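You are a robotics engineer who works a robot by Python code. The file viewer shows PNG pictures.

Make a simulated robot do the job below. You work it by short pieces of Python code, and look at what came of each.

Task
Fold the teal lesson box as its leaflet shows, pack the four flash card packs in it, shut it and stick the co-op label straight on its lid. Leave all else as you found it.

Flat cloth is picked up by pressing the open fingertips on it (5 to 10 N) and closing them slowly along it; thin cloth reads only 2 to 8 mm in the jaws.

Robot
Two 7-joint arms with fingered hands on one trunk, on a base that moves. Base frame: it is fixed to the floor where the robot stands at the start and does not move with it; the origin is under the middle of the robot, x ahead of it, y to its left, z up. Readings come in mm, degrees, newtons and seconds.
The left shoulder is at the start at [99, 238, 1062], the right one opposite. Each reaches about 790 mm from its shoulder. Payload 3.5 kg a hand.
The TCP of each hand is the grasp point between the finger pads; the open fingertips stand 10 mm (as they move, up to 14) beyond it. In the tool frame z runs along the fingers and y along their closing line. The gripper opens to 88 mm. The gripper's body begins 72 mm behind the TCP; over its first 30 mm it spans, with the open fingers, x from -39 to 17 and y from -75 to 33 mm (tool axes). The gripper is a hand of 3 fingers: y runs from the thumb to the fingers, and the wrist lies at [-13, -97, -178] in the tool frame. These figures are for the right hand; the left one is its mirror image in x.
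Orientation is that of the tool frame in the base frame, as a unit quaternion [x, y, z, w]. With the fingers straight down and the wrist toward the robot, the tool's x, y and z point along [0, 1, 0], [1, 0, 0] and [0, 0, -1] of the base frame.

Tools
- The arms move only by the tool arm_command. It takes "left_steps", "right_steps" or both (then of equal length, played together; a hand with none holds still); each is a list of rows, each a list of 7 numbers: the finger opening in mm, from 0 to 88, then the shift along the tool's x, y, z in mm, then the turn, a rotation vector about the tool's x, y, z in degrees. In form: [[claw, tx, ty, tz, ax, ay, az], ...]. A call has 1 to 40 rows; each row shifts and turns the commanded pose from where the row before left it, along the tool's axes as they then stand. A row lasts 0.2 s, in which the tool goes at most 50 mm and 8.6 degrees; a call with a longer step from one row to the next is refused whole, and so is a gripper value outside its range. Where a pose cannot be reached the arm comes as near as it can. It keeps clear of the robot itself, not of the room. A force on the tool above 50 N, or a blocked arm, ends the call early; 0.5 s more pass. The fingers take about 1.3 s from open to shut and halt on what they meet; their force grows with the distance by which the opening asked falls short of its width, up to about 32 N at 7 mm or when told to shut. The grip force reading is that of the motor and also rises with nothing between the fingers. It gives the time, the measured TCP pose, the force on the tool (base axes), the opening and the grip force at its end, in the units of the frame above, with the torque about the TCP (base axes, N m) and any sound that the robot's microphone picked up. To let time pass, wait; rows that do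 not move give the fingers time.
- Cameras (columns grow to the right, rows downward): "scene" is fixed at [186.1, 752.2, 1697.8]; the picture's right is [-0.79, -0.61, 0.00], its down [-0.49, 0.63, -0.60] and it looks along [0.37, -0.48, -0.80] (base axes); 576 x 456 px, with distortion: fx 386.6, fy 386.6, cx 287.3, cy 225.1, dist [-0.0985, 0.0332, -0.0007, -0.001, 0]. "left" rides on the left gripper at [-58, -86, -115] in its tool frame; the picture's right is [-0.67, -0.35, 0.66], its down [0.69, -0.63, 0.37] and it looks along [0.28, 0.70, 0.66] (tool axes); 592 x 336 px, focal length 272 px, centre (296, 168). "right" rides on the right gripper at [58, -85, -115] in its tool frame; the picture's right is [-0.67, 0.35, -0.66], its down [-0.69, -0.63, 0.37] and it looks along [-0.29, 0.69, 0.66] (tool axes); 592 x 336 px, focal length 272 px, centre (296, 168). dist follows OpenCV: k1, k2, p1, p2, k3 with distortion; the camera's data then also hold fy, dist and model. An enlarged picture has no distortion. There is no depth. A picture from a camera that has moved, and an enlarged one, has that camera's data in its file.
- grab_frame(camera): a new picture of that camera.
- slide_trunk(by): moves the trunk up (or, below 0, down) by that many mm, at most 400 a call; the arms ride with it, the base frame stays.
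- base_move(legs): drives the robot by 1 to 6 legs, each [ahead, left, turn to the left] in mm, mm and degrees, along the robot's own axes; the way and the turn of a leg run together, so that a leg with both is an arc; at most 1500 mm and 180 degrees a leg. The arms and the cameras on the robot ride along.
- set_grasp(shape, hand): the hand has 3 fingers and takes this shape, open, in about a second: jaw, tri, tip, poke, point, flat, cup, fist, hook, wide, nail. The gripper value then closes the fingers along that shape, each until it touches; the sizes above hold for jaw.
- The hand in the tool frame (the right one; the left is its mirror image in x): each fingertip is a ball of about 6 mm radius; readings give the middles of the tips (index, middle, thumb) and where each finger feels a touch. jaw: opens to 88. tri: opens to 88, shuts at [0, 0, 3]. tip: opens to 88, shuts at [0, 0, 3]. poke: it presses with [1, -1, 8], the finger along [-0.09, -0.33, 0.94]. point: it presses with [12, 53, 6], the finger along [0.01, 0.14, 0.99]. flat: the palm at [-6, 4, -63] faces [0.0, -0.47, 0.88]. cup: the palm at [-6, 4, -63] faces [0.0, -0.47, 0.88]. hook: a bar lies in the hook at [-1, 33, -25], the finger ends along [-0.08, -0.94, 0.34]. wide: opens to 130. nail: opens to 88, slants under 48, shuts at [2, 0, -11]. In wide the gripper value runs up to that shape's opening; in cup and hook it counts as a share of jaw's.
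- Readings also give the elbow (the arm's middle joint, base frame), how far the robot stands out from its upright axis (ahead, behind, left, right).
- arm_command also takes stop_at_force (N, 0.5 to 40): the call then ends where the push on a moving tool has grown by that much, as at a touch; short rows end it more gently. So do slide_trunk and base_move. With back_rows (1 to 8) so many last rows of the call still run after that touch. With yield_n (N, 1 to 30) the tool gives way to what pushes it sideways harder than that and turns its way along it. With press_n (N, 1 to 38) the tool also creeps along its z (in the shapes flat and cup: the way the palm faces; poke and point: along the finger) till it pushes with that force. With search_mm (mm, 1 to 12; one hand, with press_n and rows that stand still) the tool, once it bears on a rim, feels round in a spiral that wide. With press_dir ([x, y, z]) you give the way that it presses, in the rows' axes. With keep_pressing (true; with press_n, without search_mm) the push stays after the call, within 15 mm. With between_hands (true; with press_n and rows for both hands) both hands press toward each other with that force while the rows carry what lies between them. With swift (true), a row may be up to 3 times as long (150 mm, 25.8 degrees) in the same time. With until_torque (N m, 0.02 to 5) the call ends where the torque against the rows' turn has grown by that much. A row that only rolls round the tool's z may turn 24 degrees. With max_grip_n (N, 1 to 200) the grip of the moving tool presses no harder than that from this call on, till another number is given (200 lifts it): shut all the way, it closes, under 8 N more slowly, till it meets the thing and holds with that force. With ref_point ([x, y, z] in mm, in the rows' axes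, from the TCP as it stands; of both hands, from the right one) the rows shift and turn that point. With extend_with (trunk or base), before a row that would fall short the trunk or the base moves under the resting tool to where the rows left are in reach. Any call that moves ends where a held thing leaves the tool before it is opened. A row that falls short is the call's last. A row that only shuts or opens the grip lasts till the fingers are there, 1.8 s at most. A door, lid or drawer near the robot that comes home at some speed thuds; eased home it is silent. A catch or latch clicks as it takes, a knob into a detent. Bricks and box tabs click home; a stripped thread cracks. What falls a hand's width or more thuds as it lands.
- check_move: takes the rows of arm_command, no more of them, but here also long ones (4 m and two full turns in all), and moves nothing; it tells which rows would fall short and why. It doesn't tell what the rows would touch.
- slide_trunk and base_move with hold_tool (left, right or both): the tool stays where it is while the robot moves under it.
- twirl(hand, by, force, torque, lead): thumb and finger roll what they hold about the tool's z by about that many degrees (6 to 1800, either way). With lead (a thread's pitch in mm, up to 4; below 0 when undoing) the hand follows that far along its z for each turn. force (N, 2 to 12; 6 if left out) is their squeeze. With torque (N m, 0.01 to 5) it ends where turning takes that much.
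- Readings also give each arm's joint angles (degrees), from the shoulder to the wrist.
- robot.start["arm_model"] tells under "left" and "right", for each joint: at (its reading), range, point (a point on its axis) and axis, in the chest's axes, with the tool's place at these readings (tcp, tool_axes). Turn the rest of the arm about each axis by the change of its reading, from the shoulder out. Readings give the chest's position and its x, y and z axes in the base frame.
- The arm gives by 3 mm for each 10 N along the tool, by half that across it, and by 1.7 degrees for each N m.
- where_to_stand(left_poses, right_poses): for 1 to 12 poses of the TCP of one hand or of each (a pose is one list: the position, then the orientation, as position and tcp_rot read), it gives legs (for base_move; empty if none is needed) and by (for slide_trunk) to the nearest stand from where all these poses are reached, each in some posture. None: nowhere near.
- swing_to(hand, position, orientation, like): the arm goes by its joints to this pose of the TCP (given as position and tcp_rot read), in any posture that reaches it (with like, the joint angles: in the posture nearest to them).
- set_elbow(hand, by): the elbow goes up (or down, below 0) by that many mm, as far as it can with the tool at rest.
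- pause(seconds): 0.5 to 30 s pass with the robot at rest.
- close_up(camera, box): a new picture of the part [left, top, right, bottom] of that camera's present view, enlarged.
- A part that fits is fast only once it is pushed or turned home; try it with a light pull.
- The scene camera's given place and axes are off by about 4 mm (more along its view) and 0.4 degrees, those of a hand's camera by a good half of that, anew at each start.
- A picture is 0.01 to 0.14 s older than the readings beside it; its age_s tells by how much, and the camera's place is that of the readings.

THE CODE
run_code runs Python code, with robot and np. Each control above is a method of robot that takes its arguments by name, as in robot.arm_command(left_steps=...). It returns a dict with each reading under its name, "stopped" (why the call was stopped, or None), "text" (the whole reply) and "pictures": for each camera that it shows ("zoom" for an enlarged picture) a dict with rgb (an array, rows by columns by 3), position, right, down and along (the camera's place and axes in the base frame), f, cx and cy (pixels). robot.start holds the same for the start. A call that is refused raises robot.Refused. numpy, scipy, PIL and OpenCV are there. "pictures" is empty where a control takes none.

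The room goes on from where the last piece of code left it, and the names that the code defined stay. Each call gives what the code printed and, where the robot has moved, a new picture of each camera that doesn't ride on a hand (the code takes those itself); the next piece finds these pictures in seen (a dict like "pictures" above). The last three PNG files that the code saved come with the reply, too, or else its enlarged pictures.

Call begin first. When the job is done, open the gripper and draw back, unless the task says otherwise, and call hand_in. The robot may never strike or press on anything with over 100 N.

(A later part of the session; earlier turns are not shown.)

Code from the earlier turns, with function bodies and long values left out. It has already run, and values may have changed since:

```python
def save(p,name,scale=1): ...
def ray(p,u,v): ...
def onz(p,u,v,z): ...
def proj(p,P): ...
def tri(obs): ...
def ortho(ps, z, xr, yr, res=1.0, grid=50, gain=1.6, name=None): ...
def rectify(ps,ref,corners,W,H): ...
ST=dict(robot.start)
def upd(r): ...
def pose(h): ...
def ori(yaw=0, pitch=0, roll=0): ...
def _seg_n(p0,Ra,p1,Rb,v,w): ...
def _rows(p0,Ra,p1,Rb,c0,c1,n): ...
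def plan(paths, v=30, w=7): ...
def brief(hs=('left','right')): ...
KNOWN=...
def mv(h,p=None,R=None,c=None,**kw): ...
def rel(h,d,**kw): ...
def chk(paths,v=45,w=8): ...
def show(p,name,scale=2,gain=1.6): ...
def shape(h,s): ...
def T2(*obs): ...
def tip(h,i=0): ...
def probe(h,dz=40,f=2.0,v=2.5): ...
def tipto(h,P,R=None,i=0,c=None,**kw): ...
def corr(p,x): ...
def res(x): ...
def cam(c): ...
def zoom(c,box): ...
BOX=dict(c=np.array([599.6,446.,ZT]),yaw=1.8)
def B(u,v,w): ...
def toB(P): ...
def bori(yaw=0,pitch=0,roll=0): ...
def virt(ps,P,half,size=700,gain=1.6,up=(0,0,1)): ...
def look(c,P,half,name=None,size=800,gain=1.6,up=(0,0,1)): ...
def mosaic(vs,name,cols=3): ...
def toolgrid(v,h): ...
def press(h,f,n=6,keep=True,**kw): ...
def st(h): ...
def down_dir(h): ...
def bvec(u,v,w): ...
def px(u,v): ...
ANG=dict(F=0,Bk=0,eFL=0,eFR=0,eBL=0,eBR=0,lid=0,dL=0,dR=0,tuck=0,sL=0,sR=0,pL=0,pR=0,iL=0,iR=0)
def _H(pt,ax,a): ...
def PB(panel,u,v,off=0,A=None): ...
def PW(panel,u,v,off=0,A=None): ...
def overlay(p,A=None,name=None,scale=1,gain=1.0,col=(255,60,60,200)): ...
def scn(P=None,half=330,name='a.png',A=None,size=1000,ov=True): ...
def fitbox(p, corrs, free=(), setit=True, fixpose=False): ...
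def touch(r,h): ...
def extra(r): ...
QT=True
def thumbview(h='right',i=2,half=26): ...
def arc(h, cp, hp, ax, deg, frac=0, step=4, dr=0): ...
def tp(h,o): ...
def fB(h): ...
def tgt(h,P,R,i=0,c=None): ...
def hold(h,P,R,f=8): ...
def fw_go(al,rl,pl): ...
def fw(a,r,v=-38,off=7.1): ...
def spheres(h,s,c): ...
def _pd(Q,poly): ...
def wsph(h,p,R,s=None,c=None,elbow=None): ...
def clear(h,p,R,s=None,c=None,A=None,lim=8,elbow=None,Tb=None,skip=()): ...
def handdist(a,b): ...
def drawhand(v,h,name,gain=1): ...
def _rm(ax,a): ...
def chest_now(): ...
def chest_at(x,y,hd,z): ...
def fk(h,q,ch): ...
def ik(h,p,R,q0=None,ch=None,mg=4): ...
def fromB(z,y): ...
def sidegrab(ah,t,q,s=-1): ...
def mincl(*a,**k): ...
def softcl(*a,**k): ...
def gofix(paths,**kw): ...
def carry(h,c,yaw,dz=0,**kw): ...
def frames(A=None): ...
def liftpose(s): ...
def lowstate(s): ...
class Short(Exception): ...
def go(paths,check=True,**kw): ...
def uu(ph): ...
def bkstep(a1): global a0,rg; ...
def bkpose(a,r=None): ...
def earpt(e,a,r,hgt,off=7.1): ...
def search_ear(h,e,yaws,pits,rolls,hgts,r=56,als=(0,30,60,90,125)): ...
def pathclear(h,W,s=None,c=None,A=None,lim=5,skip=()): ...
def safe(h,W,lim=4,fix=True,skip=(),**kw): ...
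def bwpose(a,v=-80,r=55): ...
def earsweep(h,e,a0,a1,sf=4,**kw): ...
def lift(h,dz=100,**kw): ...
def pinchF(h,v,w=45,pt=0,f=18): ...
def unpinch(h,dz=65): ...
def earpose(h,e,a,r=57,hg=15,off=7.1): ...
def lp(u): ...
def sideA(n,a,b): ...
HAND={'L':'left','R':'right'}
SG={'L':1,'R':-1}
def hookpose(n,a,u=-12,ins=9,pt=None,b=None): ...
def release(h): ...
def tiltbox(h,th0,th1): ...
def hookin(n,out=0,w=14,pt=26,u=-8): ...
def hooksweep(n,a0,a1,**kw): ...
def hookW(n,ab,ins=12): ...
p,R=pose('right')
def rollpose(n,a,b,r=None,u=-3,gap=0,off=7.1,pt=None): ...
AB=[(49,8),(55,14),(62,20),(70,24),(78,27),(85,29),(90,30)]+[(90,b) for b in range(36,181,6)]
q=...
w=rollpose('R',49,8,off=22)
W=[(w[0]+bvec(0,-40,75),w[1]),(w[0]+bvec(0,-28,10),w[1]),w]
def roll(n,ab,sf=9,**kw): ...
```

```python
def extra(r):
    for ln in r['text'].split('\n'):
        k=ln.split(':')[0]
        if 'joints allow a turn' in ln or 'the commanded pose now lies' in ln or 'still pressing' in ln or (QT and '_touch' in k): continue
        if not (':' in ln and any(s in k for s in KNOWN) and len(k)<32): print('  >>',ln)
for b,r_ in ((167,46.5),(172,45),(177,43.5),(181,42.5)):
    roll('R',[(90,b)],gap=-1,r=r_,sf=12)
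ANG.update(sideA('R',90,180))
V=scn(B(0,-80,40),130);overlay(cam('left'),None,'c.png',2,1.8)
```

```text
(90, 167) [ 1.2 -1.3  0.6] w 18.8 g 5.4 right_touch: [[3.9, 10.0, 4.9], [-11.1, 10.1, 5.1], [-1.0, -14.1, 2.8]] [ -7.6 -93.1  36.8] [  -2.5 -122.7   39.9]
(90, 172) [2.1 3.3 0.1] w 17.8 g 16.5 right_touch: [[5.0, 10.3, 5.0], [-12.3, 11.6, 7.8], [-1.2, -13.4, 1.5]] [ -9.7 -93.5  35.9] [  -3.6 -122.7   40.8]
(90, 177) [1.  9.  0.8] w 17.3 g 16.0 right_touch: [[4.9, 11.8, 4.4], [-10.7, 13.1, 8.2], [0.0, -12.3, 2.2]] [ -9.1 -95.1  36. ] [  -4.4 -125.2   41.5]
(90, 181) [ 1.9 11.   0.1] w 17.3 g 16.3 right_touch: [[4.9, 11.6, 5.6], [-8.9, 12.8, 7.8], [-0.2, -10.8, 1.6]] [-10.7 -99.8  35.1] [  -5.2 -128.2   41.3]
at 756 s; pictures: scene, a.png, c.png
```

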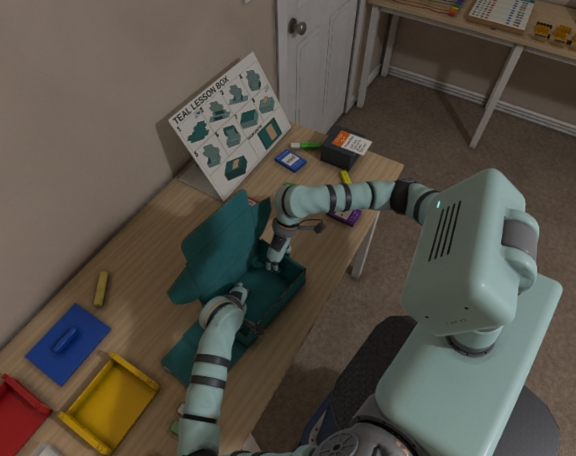

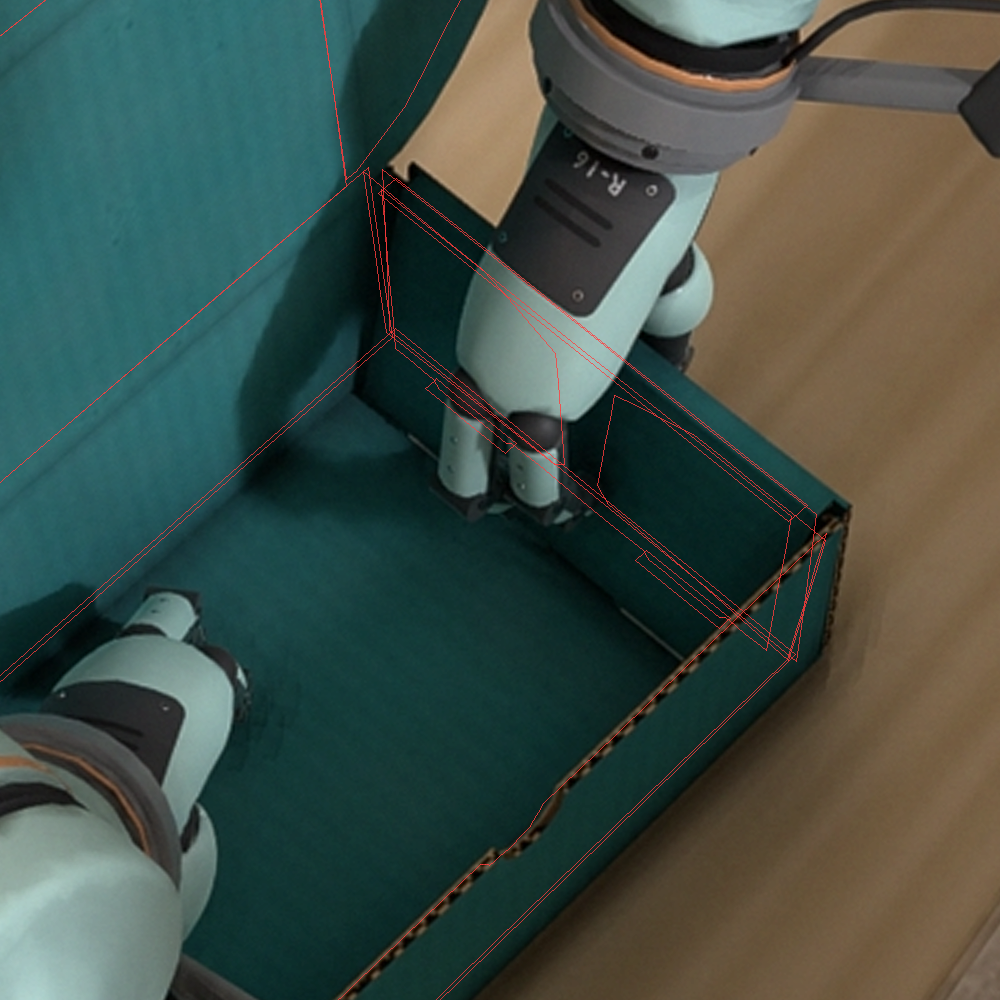

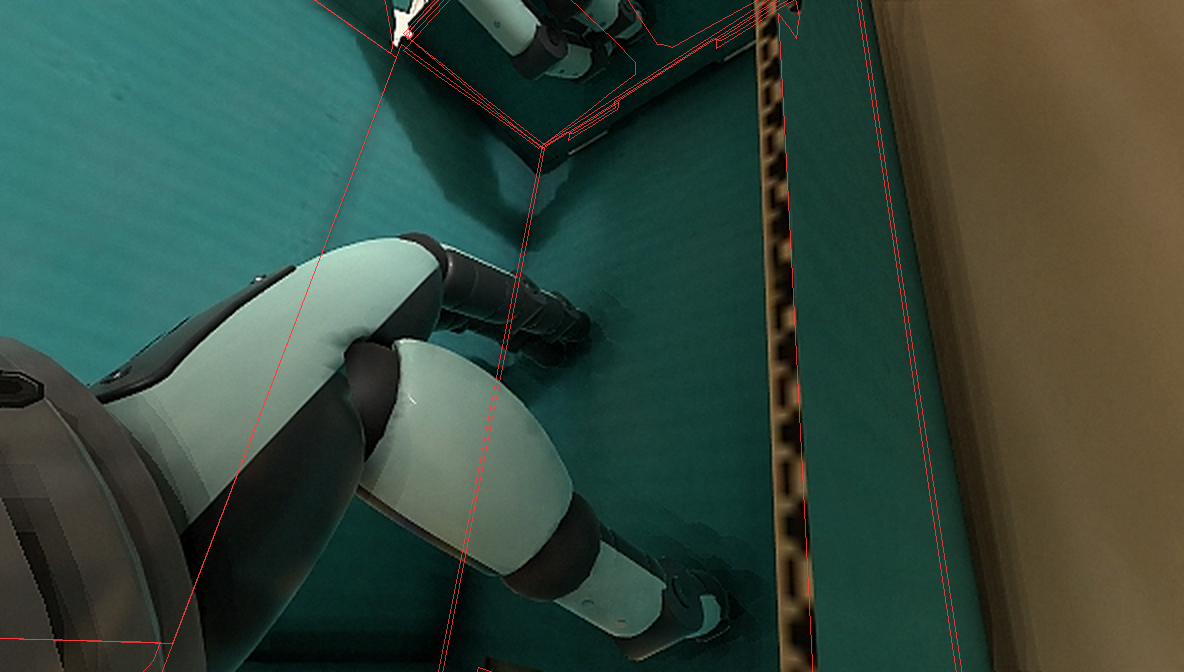

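```python
r=mv('right',pose('right')[0]+bvec(0,2.5,0),c=21,hold=3,v=1.5);print(fB('right'),touch(r,'right'));st('right')
V=scn(B(0,-30,40),170);overlay(cam('left'),None,'c.png',2,2.2)
```

```text
right [528.  338.  800.7] y [0.02, 0.98, -0.19] z [-0.0, -0.19, -0.98] F [-0.2, 0.1, 0.2] w 21.1 g 0.1 J [57, 39, -45, 94, 104, -94, -9] E [342, 67, 961]
  OFF right [ 0.2 -4.1  0.1] 0.7
[0.1 1.1 0.8] right_touch: [[4.9, 11.2, 4.9], -, [-0.2, -10.4, 0.5]]
right tcpB [  -5.3 -114.3   40.4] idx [-10.2 -99.9  35. ] thb [  -4.9 -130.1   41.3] F [-0.2, 0.1, 0.2] tips [[4.8, 15.1, 2.6], [-9.2, 15.9, 1.6], [-0.4, -15.7, 2.1]]
at 761 s; pictures: scene, a.png, c.png
```

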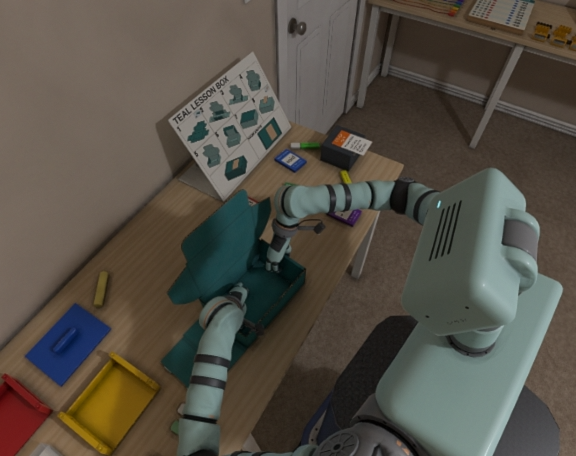

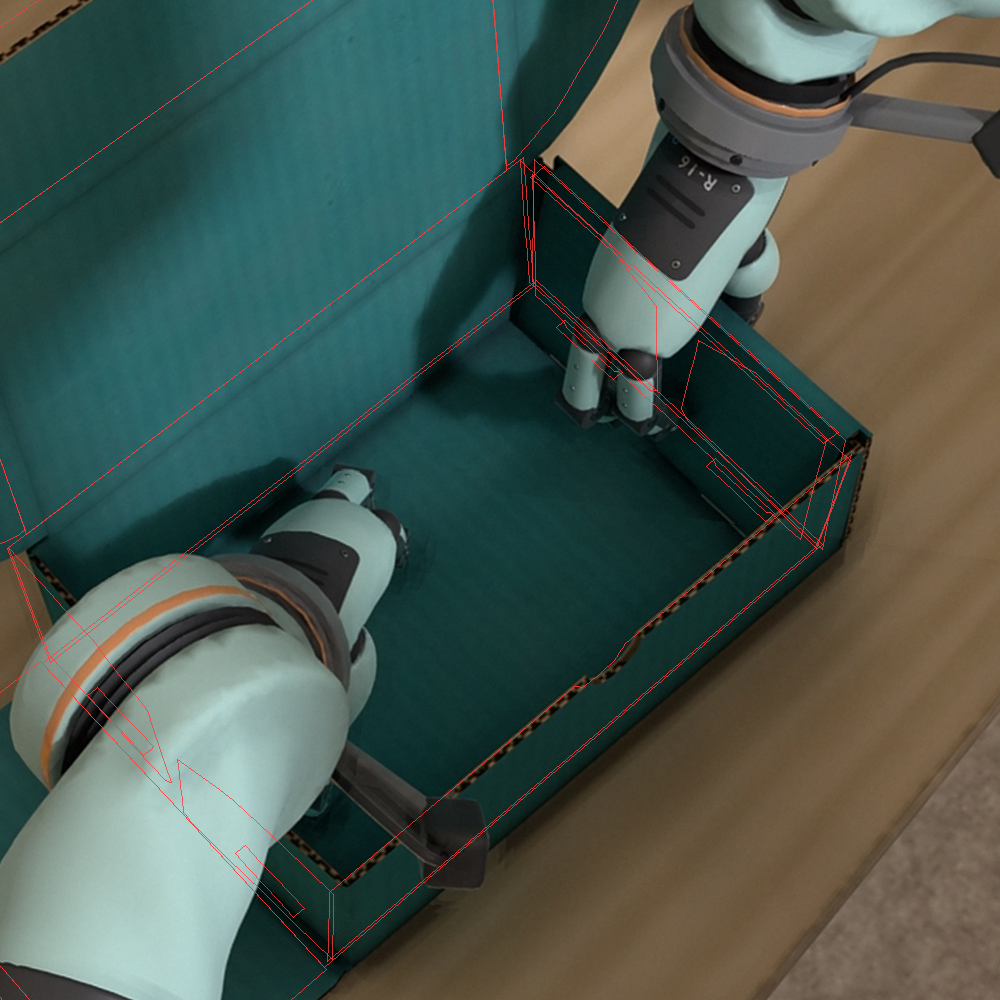

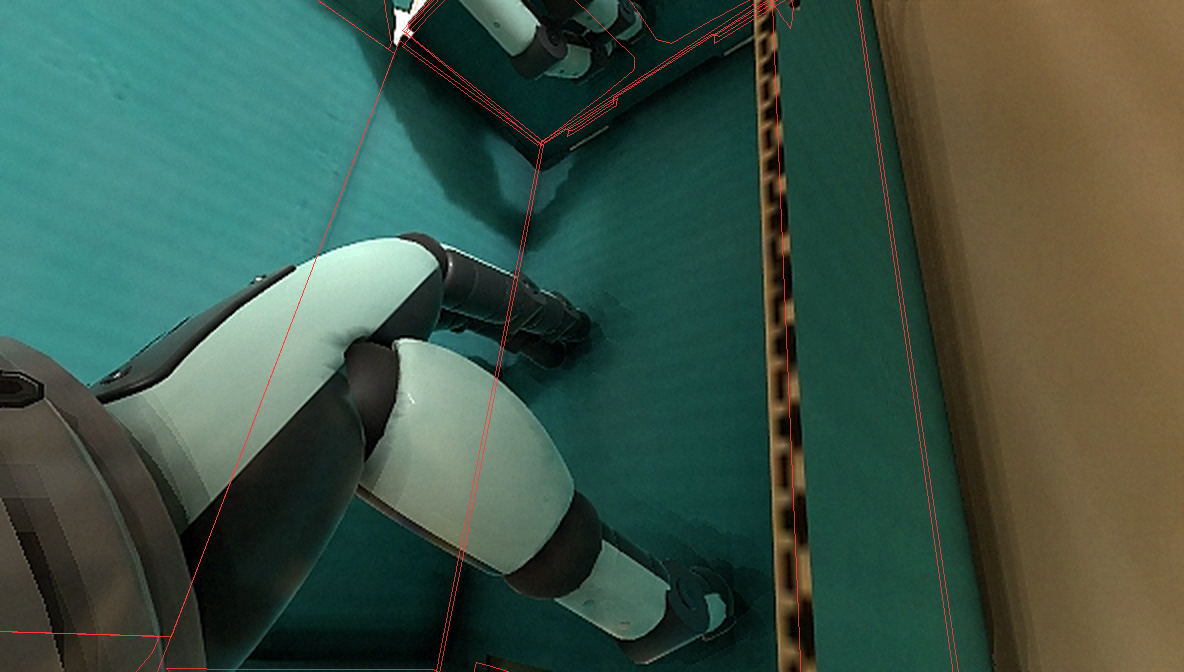

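```python
Lc=cam('left');ANG.update(pR=110,iR=60)
fitbox(V,[('Bk',150.9,113.3,28,552),('F',-150.6,-11,637,638),('F',-150.6,11,587,679),('F',-150.6,113.3,346,881),('F',-150.6,-113.3,868,443),('sR',75.3,-193.8,558,157),('base',-74.2,115.6,345,968),('iR',68.5,-275.3,511,319),(Lc,'iR',68.5,-275.3,270.5,85),(Lc,'iR',52,-277,285,75),(Lc,'iR',26.3,-277,304,64.5)],free=('Bk','F','sR','pR','iR'))
print(PB('iR',0,-275.3),PB('iR',0,-277.9),PB('iR',0,-200.4));st('right')
def lowpinch(n,c,w=19,pt=0,tv=122.7,u=-3):
    s=SG[n];R=bori(-s*90,pt);return (B(u,s*tv,w)-R.apply([0,-6.5-c/2,2]),R,c)
for w_ in (16,19,22):
  for pt in (0,4):print(w_,pt,clear('right',*lowpinch('R',26,w_,pt)[:2],'jaw',26,lim=4),clear('right',*lowpinch('R',9,w_,pt)[:2],'jaw',9,sideA('R',90,180),lim=4))
```

```text
pose [531.8 447.3 760.3] -1.03 {'Bk': np.float64(86.4), 'F': np.float64(87.2), 'sR': np.float64(88.2), 'pR': np.float64(96.6), 'iR': np.float64(66.4)} res [ 0.3 -0.3  0.7 -0.9  0.6 -0.4 -0.3  1.  -1.5  0.8 -0.7 -1.  -0.1 -0.7 -1.1  1.5  0.  -2.4 -0.9  1.4  1.5 -1. ]
[  0.  -87.4   7.9] [  0.  -86.6   5.4] [   0.  -111.5   78.8]
right tcpB [  -1.8 -109.3   40.4] idx [ -6.6 -95.   35. ] thb [  -1.4 -125.1   41.3] F [-0.2, 0.1, 0.2] tips [[4.8, 15.1, 2.6], [-9.2, 15.9, 1.6], [-0.4, -15.7, 2.1]]
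16 0 [(-4.2, 'thbC', 'pR'), (-4.2, 'thbC', 'sR'), (-1.9, 'idxT', 'iR'), (-1.7, 'midT', 'iR'), (-0.3, 'thbT', 'sR'), (1.1, 'idxD', 'iR'), (2.2, 'thbC', 'iR'), (2.7, 'thbD', 'sR'), (3.2, 'thbT', 'eFR')] [(0.4, 'thbT', 'sR'), (0.6, 'idxT', 'iR'), (0.7, 'midT', 'iR'), (2.4, 'idxD', 'iR'), (3.4, 'thbT', 'eFR'), (3.6, 'midT', 'eBR')]
16 4 [(-1.0, 'idxT', 'iR'), (-0.9, 'midT', 'iR'), (-0.3, 'thbT', 'sR'), (0.1, 'thbC', 'pR'), (0.1, 'thbC', 'sR'), (1.6, 'idxD', 'iR'), (3.2, 'thbT', 'eFR'), (3.3, 'thbD', 'sR')] [(0.4, 'thbT', 'sR'), (0.6, 'idxT', 'iR'), (0.7, 'midT', 'iR'), (2.0, 'idxD', 'iR'), (3.3, 'idxM', 'iR'), (3.4, 'thbT', 'eFR'), (3.6, 'midT', 'eBR')]
19 0 [(-2.8, 'thbC', 'pR'), (-2.8, 'thbC', 'sR'), (-0.9, 'idxT', 'iR'), (-0.8, 'midT', 'iR'), (-0.4, 'thbT', 'sR'), (2.1, 'idxD', 'iR'), (2.6, 'thbD', 'sR'), (3.2, 'thbC', 'iR'), (3.2, 'thbT', 'eFR')] [(0.4, 'thbT', 'sR'), (0.6, 'idxT', 'iR'), (0.7, 'midT', 'iR'), (2.4, 'idxD', 'iR'), (3.4, 'thbT', 'eFR'), (3.6, 'midT', 'eBR')]
19 4 [(-0.3, 'thbT', 'sR'), (-0.1, 'idxT', 'iR'), (0.1, 'midT', 'iR'), (1.0, 'thbC', 'pR'), (1.0, 'thbC', 'sR'), (2.5, 'idxD', 'iR'), (3.2, 'thbD', 'sR'), (3.2, 'thbT', 'eFR')] [(0.4, 'thbT', 'sR'), (0.6, 'idxT', 'iR'), (0.7, 'midT', 'iR'), (2.0, 'idxD', 'iR'), (3.3, 'idxM', 'iR'), (3.4, 'thbT', 'eFR'), (3.6, 'midT', 'eBR')]
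22 0 [(-2.5, 'thbC', 'pR'), (-2.5, 'thbC', 'sR'), (-0.4, 'thbT', 'sR'), (0.1, 'idxT', 'iR'), (0.2, 'midT', 'iR'), (2.6, 'thbD', 'sR'), (3.0, 'idxD', 'iR'), (3.2, 'thbT', 'eFR')] [(0.4, 'thbT', 'sR'), (0.6, 'idxT', 'iR'), (0.7, 'midT', 'iR'), (2.4, 'idxD', 'iR'), (3.4, 'thbT', 'eFR'), (3.6, 'midT', 'eBR')]
22 4 [(-0.4, 'thbT', 'sR'), (0.9, 'idxT', 'iR'), (1.0, 'midT', 'iR'), (1.5, 'thbC', 'pR'), (1.5, 'thbC', 'sR'), (3.1, 'thbD', 'sR'), (3.3, 'thbT', 'eFR'), (3.5, 'idxD', 'iR')] [(0.4, 'thbT', 'sR'), (0.6, 'idxT', 'iR'), (0.7, 'midT', 'iR'), (2.0, 'idxD', 'iR'), (3.3, 'idxM', 'iR'), (3.4, 'thbT', 'eFR'), (3.6, 'midT', 'eBR')]
at 763 s; pictures: none, as the robot has not moved
```

```python
a=look('left',PW('iR',45,-275),28,size=700,gain=4.0);b=look('scene',B(-72,-112,75),28,size=700,gain=3);c=look('right',B(-72,-112,72),25,size=700,gain=3);d=look('scene',PW('iR',-30,-275),35,size=700,gain=4)
mosaic([a,b,c,d],'a.png',2)
```

```text
at 763 s; pictures: a.png
```

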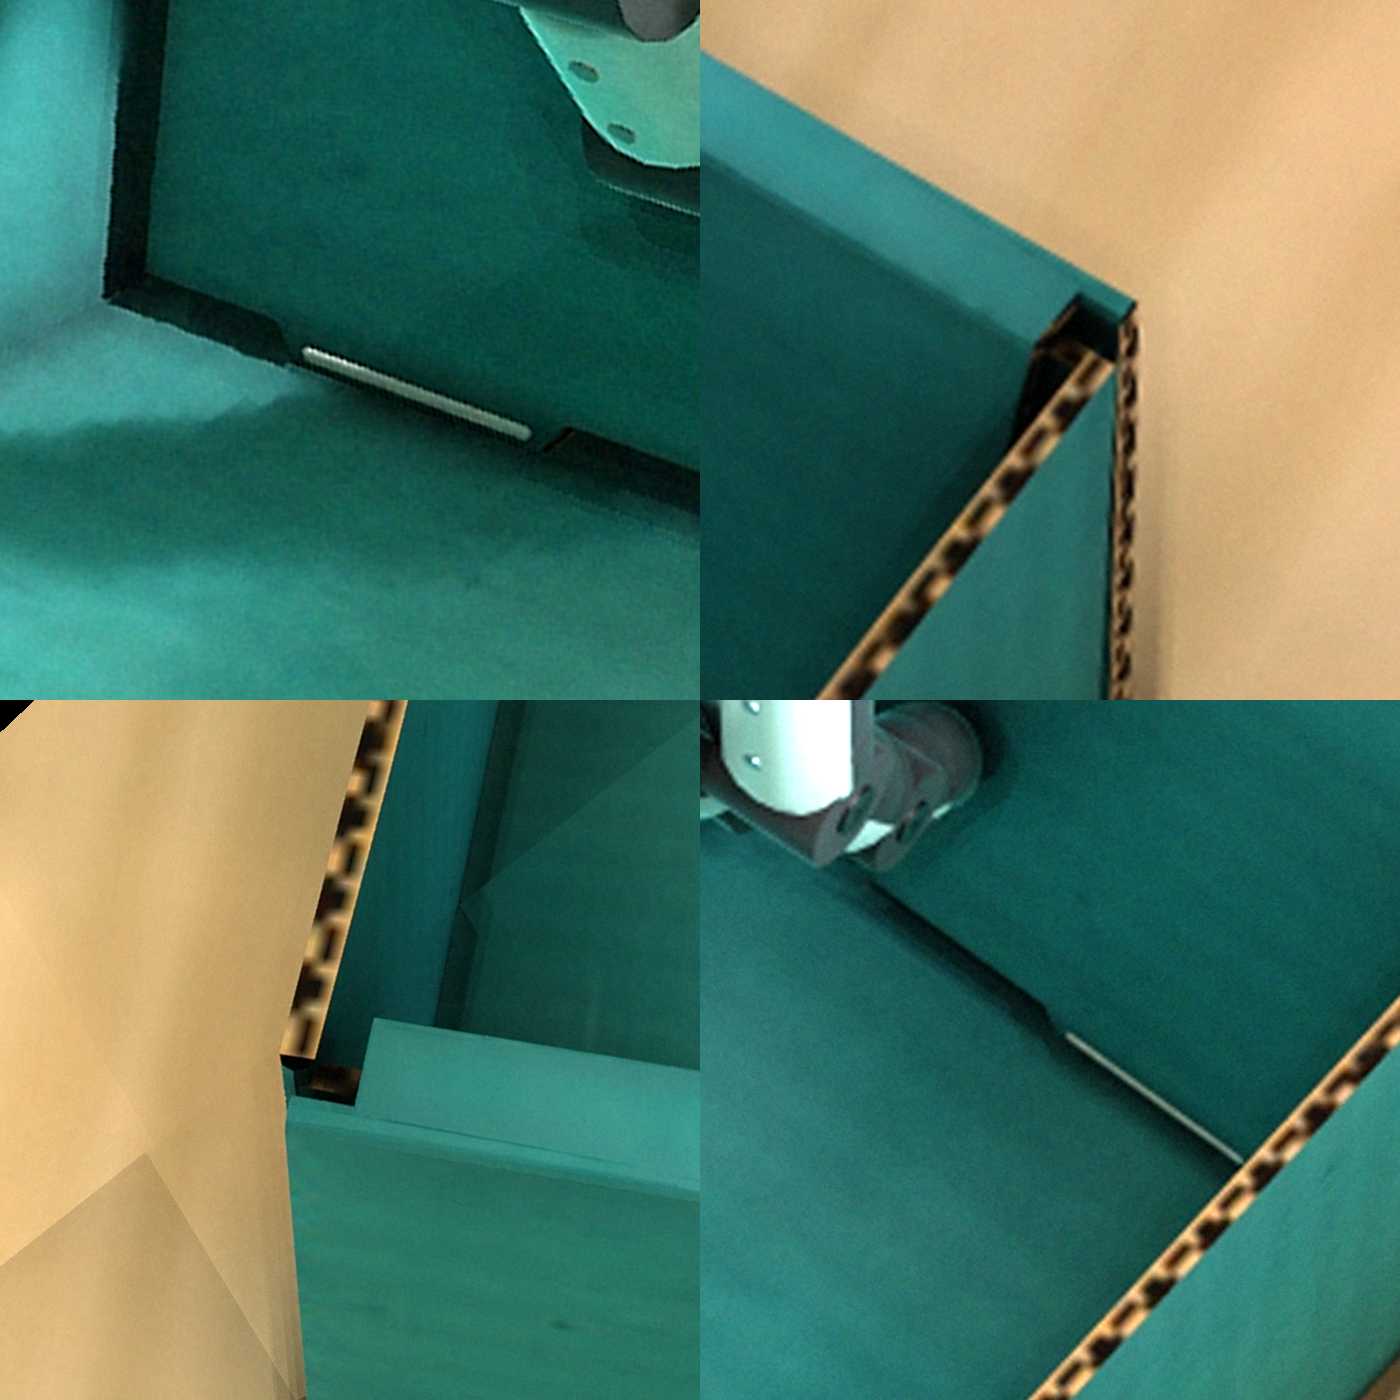

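```python
ANG.update(pR=112,iR=51)
go({'right':[lowpinch('R',26,36,-4,123.5),lowpinch('R',30,27,0,123.5),lowpinch('R',31,19,2,123)]},v=3,w=2,stop_at_force=8,hold=2);print(fB('right'));st('right')
for c,pt in ((25,3),(21,4.5),(17,6),(13,7),(9,7),(6,6)):
    r=go({'right':[lowpinch('R',c,19,pt,122.7)]},v=1.0,w=1,max_grip_n=32,hold=4,quiet=True,stop_at_force=14);print(c,fB('right'),'w',ST['right_gripper_width'],'g',ST['right_grasp_force'],touch(r,'right'),toB(tip('right',0)),toB(tip('right',2)))
    if r['stopped'] or ST['right_gripper_width']-c>6: break
V=scn(B(0,-30,40),170);overlay(cam('left'),None,'c.png',2,2.2)
```

```text
right [526.6 345.7 781.1] y [0.02, 1.0, 0.03] z [0.0, 0.03, -1.0] F [0.0, -0.9, -0.5] w 31.3 g 0.1 J [48, 37, -37, 92, 105, -86, -23] E [314, 65, 929]
[ 0.2 -1.3  0.6]
right tcpB [  -3.3 -101.6   20.8] idx [ -7.8 -80.8  18.4] thb [  -3.9 -124.1   17.2] F [0.0, -0.9, -0.5] tips [[4.5, 20.7, 3.1], [-9.2, 21.3, 3.4], [0.5, -22.6, 2.8]]
25 [-0.  -0.1  0.1] w 24.1 g 0.1 right_touch: [-, [-10.2, 13.3, 4.7], [-0.3, -14.2, 3.1]] [ -7.1 -83.2  19.7] [  -1.6 -121.9   17.9]
21 [ 0.9 -0.5  0.3] w 21.3 g 1.3 right_touch: [[4.8, 10.9, 3.9], -, [-0.3, -12.0, 3.0]] [ -8.3 -90.1  21.1] [  -4.  -123.5   19.5]
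17 [-0.5 -0.7  0.6] w 17.0 g 4.8 right_touch: [[5.0, 9.4, 4.6], [-8.4, 9.0, 3.3], [-0.7, -9.7, 3.0]] [ -7.5 -93.7  19.8] [  -2.5 -122.6   18. ]
13 [1.1 1.2 0.3] w 14.9 g 8.1 right_touch: [[5.4, 8.5, 3.0], [-9.5, 8.7, 2.8], [-0.1, -7.9, 2.0]] [ -8.6 -98.4  21.1] [  -3.2 -123.2   19. ]
  >> heard: click, click
9 [ 0.3 -1.6 -0.1] w 10.0 g 7.2 right_touch: [[4.7, 4.8, 2.1], [-8.8, 3.9, 2.3], [1.2, -4.7, 1.9]] [  -7.8 -101.4   20.1] [  -3.7 -119.8   19.9]
6 [ 0.8  4.3 -0.2] w 8.1 g 9.7 right_touch: [[5.4, 5.8, 2.7], [-8.1, 6.5, 2.1], [0.7, -3.8, 2.5]] [  -8.  -104.1   19.4] [  -4.4 -120.6   18.9]
at 780 s; pictures: scene, a.png, c.png
```

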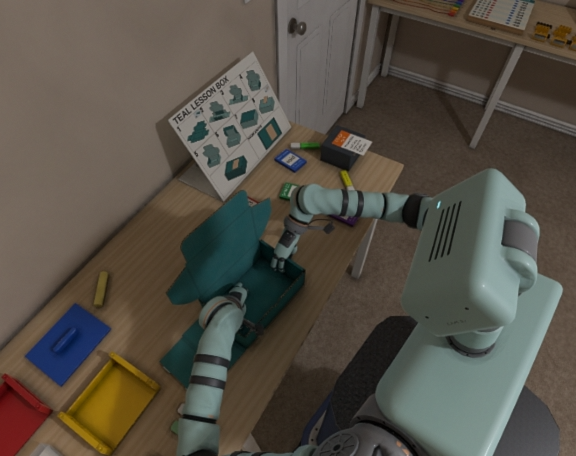

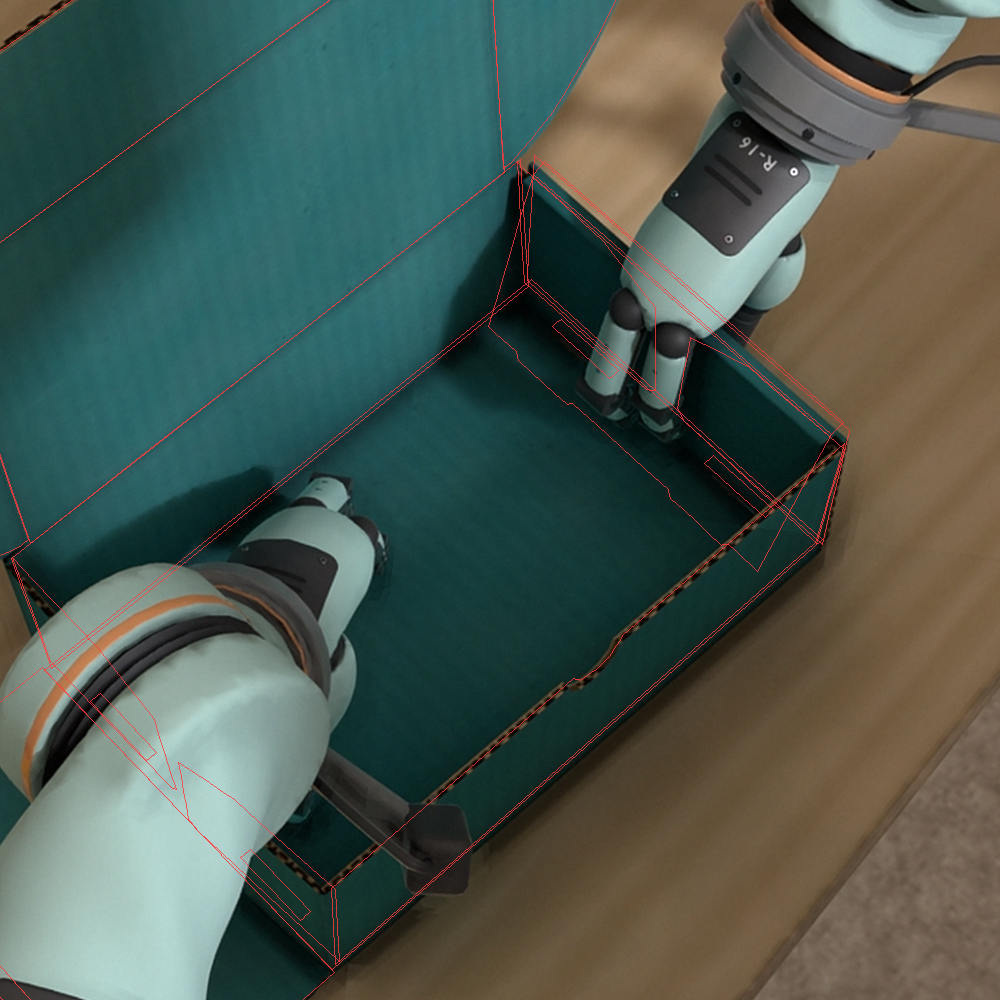

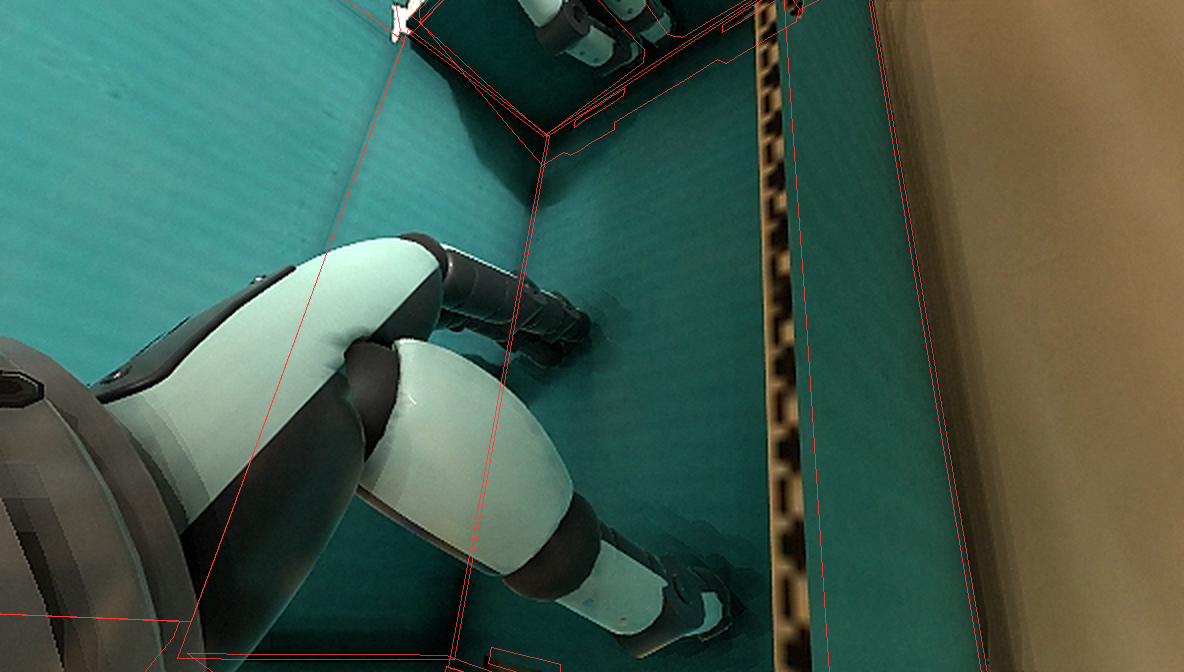

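```python
ANG.update(sideA('R',90,180))
go({'right':[lowpinch('R',14,19,5,124.5),lowpinch('R',28,24,4,130)]},v=3,hold=2,quiet=True)
p,R=pose('right');go({'right':[(p+[0,0,100],),(B(-20,-200,170),bori(50,5))]},v=15)
V=scn(B(0,0,40),220)
```

```text
right [508.2 247.9 930.3] y [0.65, 0.75, 0.09] z [0.06, 0.07, -1.0] F [-0.6, 0.7, -0.3] w 27.0 g 0.0 J [44, 65, -24, 122, 98, -78, 26] E [257, -47, 1017]
at 787 s; pictures: scene, a.png
```

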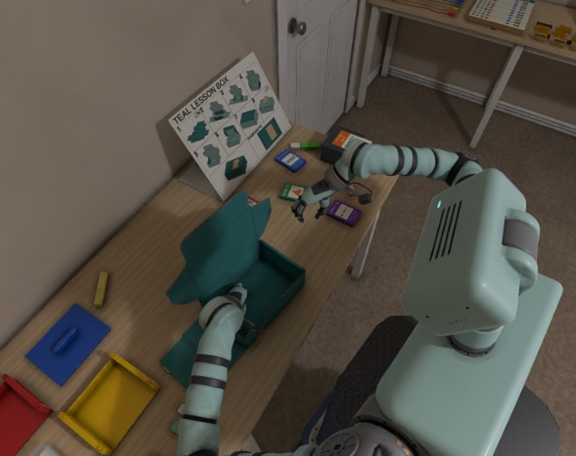

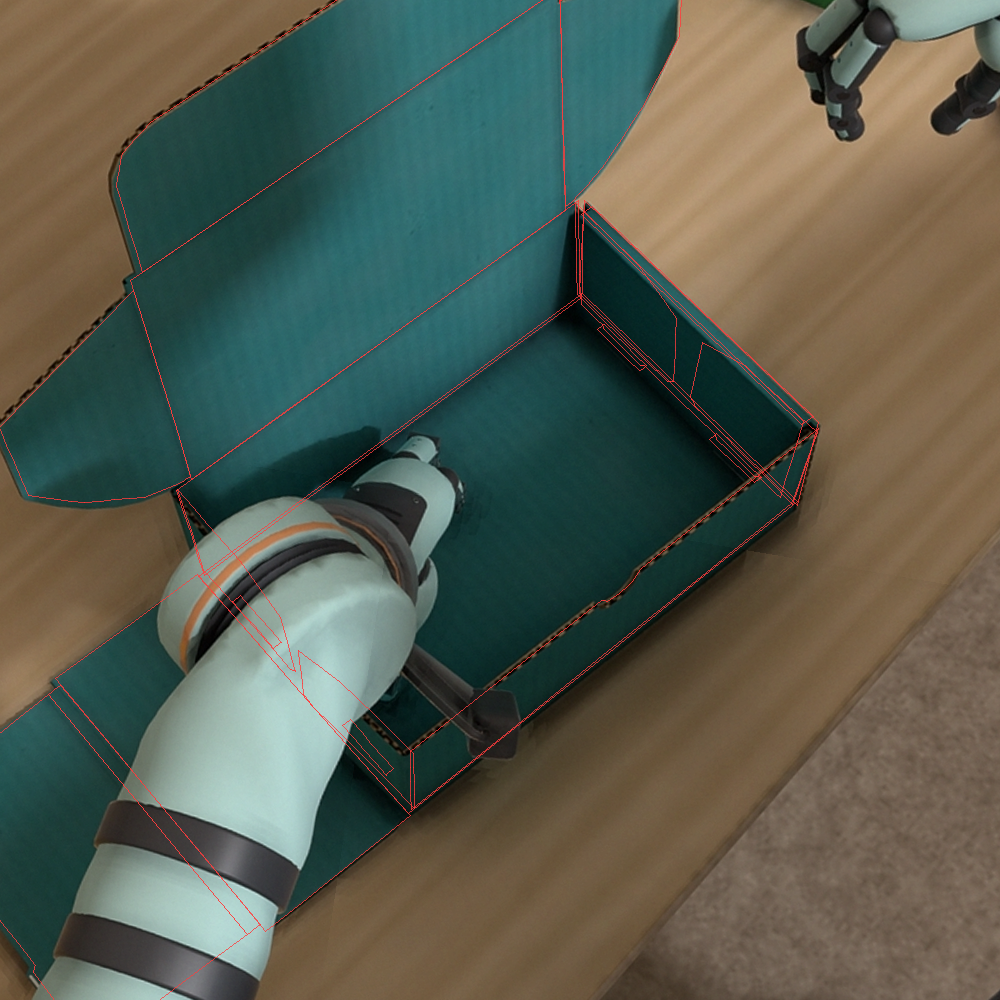

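```python
BOX['c']=BOX['c']+[0.3,1.5,0];ANG.update(Bk=86,lid=-0.5,F=87,eBR=90,eFR=90)
release('left');safe('left',[(B(-30,230,150),bori(-70,10))],v=20)
shape('left','nail');mv('left',c=45,quiet=True,hold=2)
pinchF('right',-25,w=50)
carry('right',(528,388),0,dz=1.5,v=5,w=1.5)
r=upd(robot.base_move(legs=[[0,-55,2]],hold_tool='right')); extra(r); print(ST['robot x, y, heading'])
rel('right',[0,0,-1.5],quiet=True)
tiltbox('right',0,17)
safe('left',[(hookin('L',28,u=-12)[0]+[0,0,50],hookin('L')[1])],v=20)
V=scn(B(0,80,60),260);overlay(cam('left'),None,'b.png',2,1.8)
```

```text
OFF left [-1.1  0.  -6.5] 1.1
left [507.  679.7 911.9] y [0.32, -0.93, 0.17] z [0.05, -0.17, -0.98] F [0.1, -0.1, -0.1] w 83.4 g 0.1 J [31, 73, -15, 113, 125, -72, -18] E [234, 951, 1030]
left nail [[-1.0, 48.3, 2.0], [7.7, -2.6, -36.4], [0.5, -49.9, 1.3]] 83.1
right [455.2 426.8 886.1] y [1.0, -0.01, -0.0] z [-0.0, 0.0, -1.0] F [1.2, 0.6, 0.7] w 32.4 g 0.0 J [75, 31, -65, 127, 90, -139, 148] E [395, 132, 1013]
right [454.  423.6 810.4] y [1.0, -0.03, -0.0] z [-0.0, 0.0, -1.0] F [0.1, 0.0, 0.1] w 32.4 g 0.1 J [64, 29, -70, 122, 69, -129, 138] E [369, 124, 960]
right_touch: [[2.4, -0.1, 2.1], [-9.5, -0.4, 4.1], [0.1, -3.2, 2.7]]
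right [451.  361.8 811.6] y [1.0, -0.0, -0.0] z [-0.0, -0.0, -1.0] F [-1.2, 0.0, 0.0] w 1.1 g 17.9 J [60, 42, -68, 130, 65, -121, 130] E [344, 61, 972]
[43.1, 390.1, 0.5]
left [517.7 651.5 827.3] y [0.03, -0.9, 0.44] z [0.02, -0.44, -0.9] F [-0.9, -0.2, 0.3] w 45.2 g 0.0 J [31, 55, -16, 84, 147, -92, -53] E [236, 857, 948]
at 813 s; pictures: scene, a.png, b.png
```

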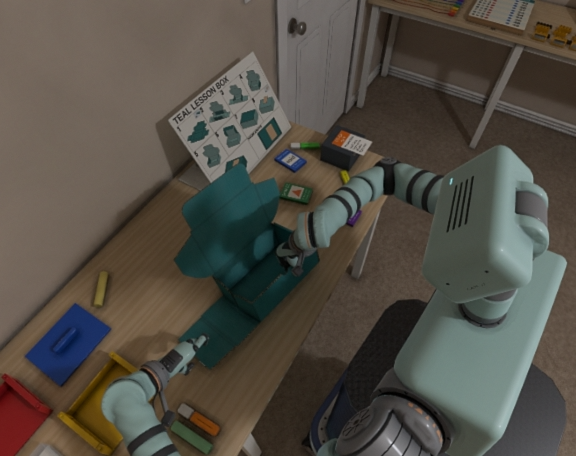

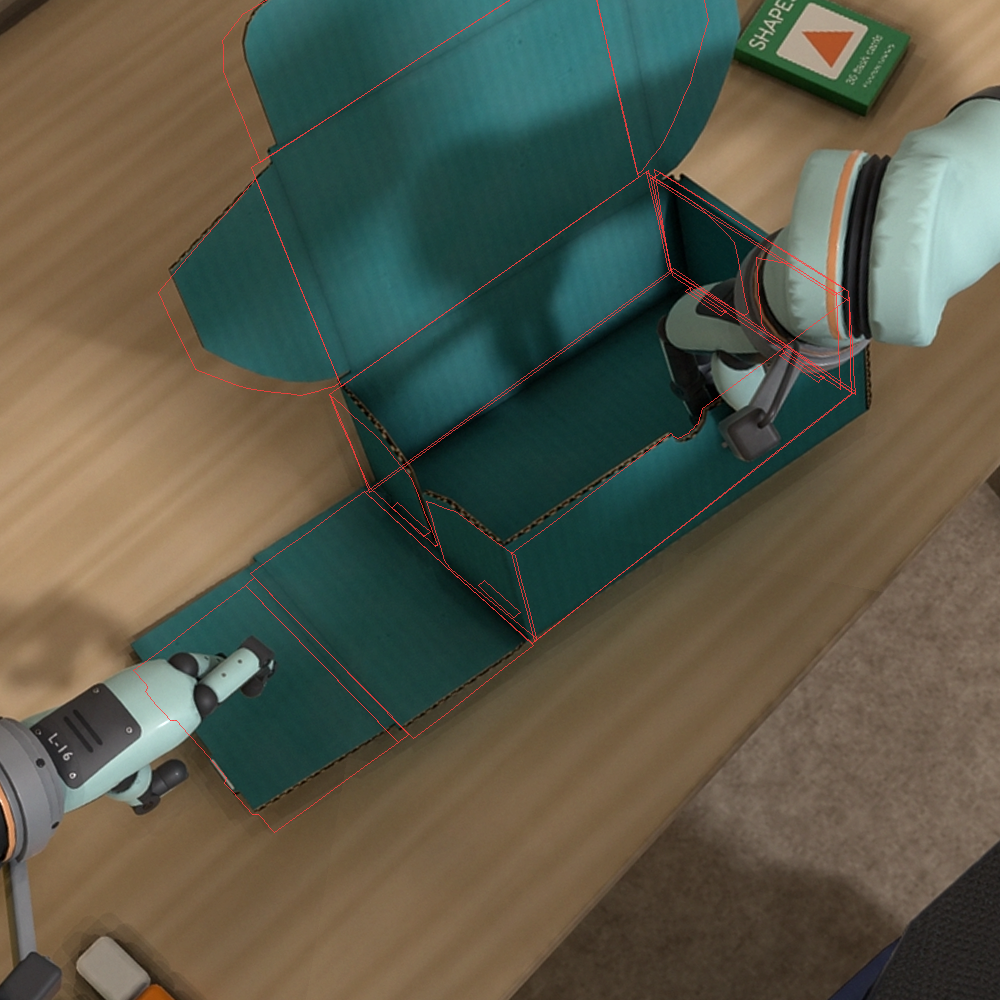

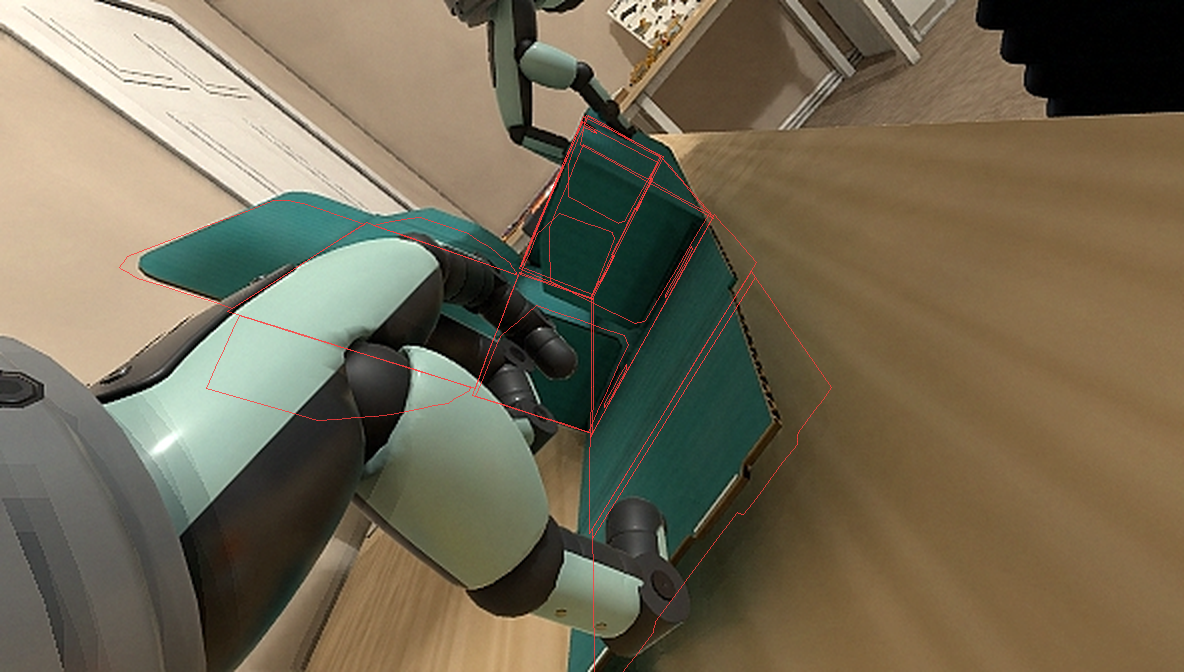

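```python
import inspect
C=[('iL',68.5,275.3,132,641),('iL',-68.5,275.3,255,810),('sL',75.3,193.8,251,557),('dL',266,172.6,169,269),('lid',296.1,105.3,268,149),('F',-150.6,113.3,503,545),('F',-150.6,11,670,434),('Bk',150.9,113.3,343,388),('base',-74.2,-115.6,868,408),('sR',75.3,-193.8,682,175)]
fitbox(V,C[:9],free=('lid','tilt','sL'),setit=False)
fitbox(V,C[:9],free=('lid',),setit=True)
V=scn(B(20,40,40),300)
p=cam('left'); overlay(p,None,'b.png',2)
```

```text
pose [523.5 385.1 760.3] -3.94 {'lid': np.float64(-0.7), 'tilt': np.float64(18.8), 'sL': np.float64(1.1)} res [-0.3  1.2 -0.8 -1.2  2.2 -0.2 -0.1  0.  -0.8  1.1  0.4  0.4  0.6  1.  -1.4 -2.2  0.1 -0.1]
pose [524.1 385.5 760.3] -3.72 {'lid': np.float64(-0.8)} res [-1.1  1.3  0.1  1.   0.8 -1.6  0.1 -0.5  0.   0.3  1.4  1.8  1.5  2.  -2.2 -4.  -0.7 -0.7]
at 813 s; pictures: a.png, b.png
```

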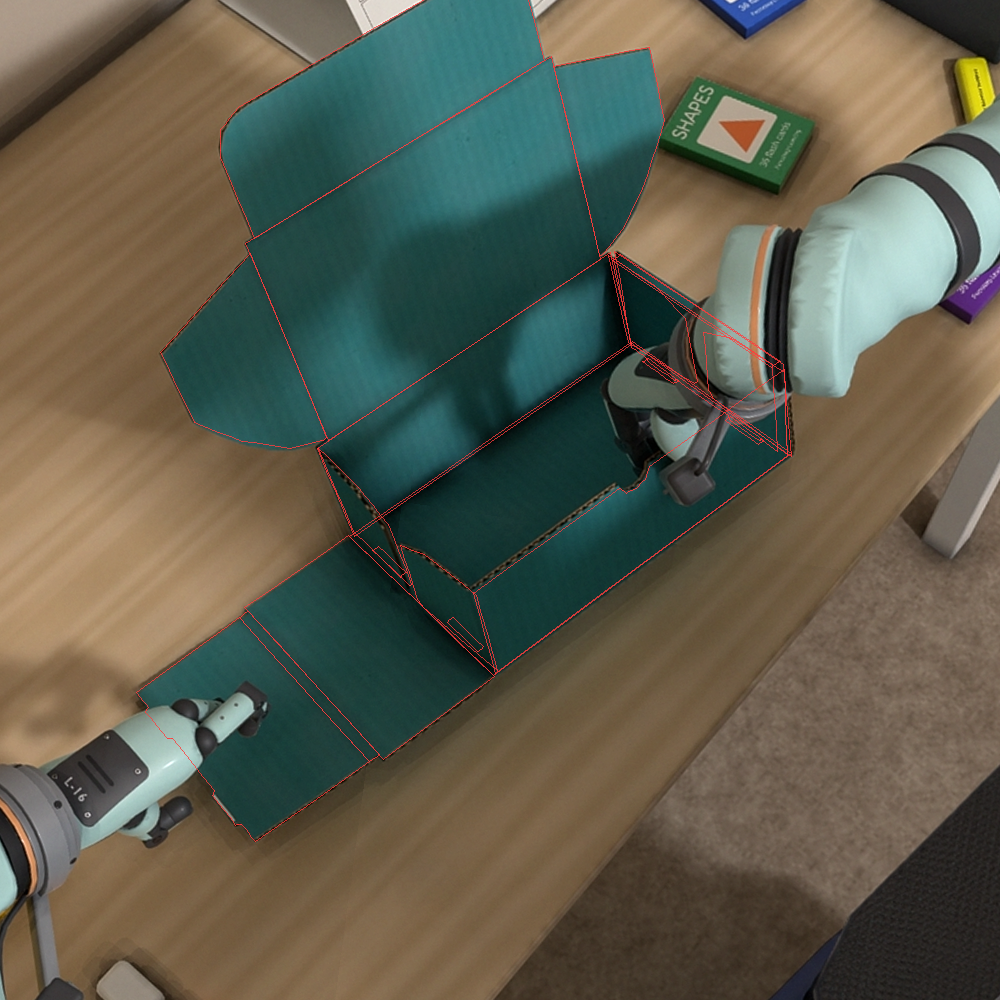

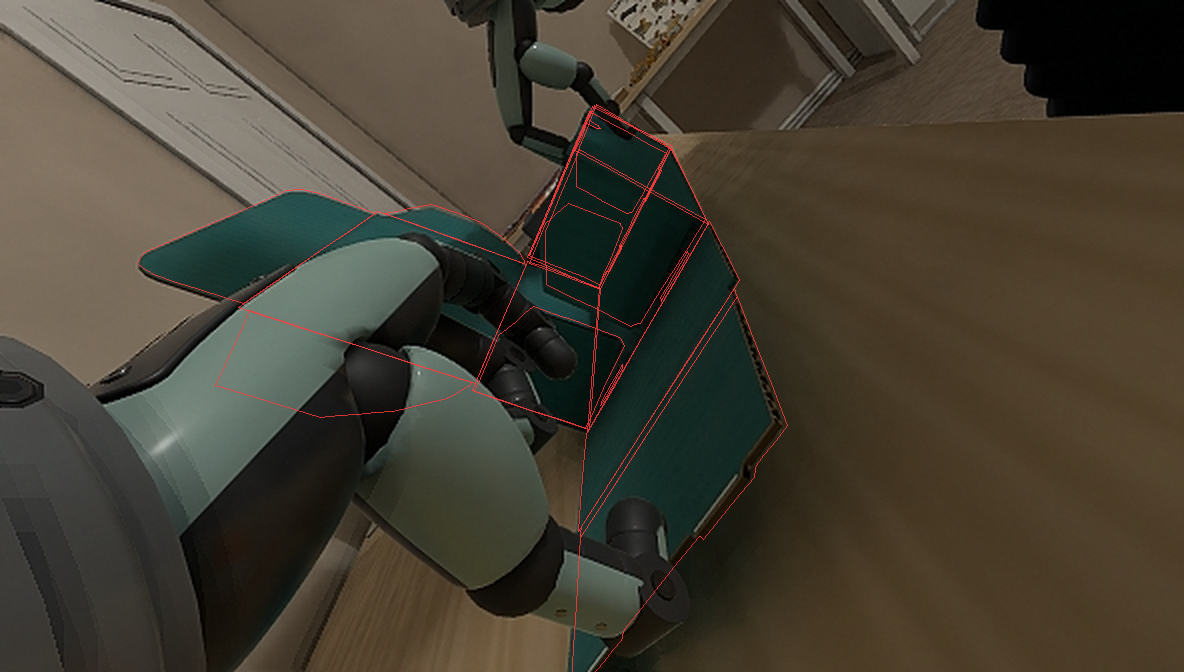

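```python
print(toB(PW('iL',-12,275.3,0)), toB(PW('iL',-12,266,0)))
gofix({'left':[hookin('L',28,w=13,u=-12)]})
print(toB(tip('left',0)),toB(tip('left',2)))
p=cam('left'); overlay(p,None,'b.png',2,gain=1.5)
V=scn(B(0,230,20),140)
```

```text
[ -8.2 275.3  26.4] [ -8.2 266.   26.4]
left [531.  649.1 777. ] y [-0.03, -0.9, 0.44] z [-0.02, -0.44, -0.9] F [0.0, -0.1, 0.8] w 45.3 g 0.1 J [36, 49, -20, 71, 147, -99, -60] E [261, 832, 931]
[-10.  242.   38.9] [-11.9 293.9  14. ]
at 814 s; pictures: scene, b.png, a.png
```

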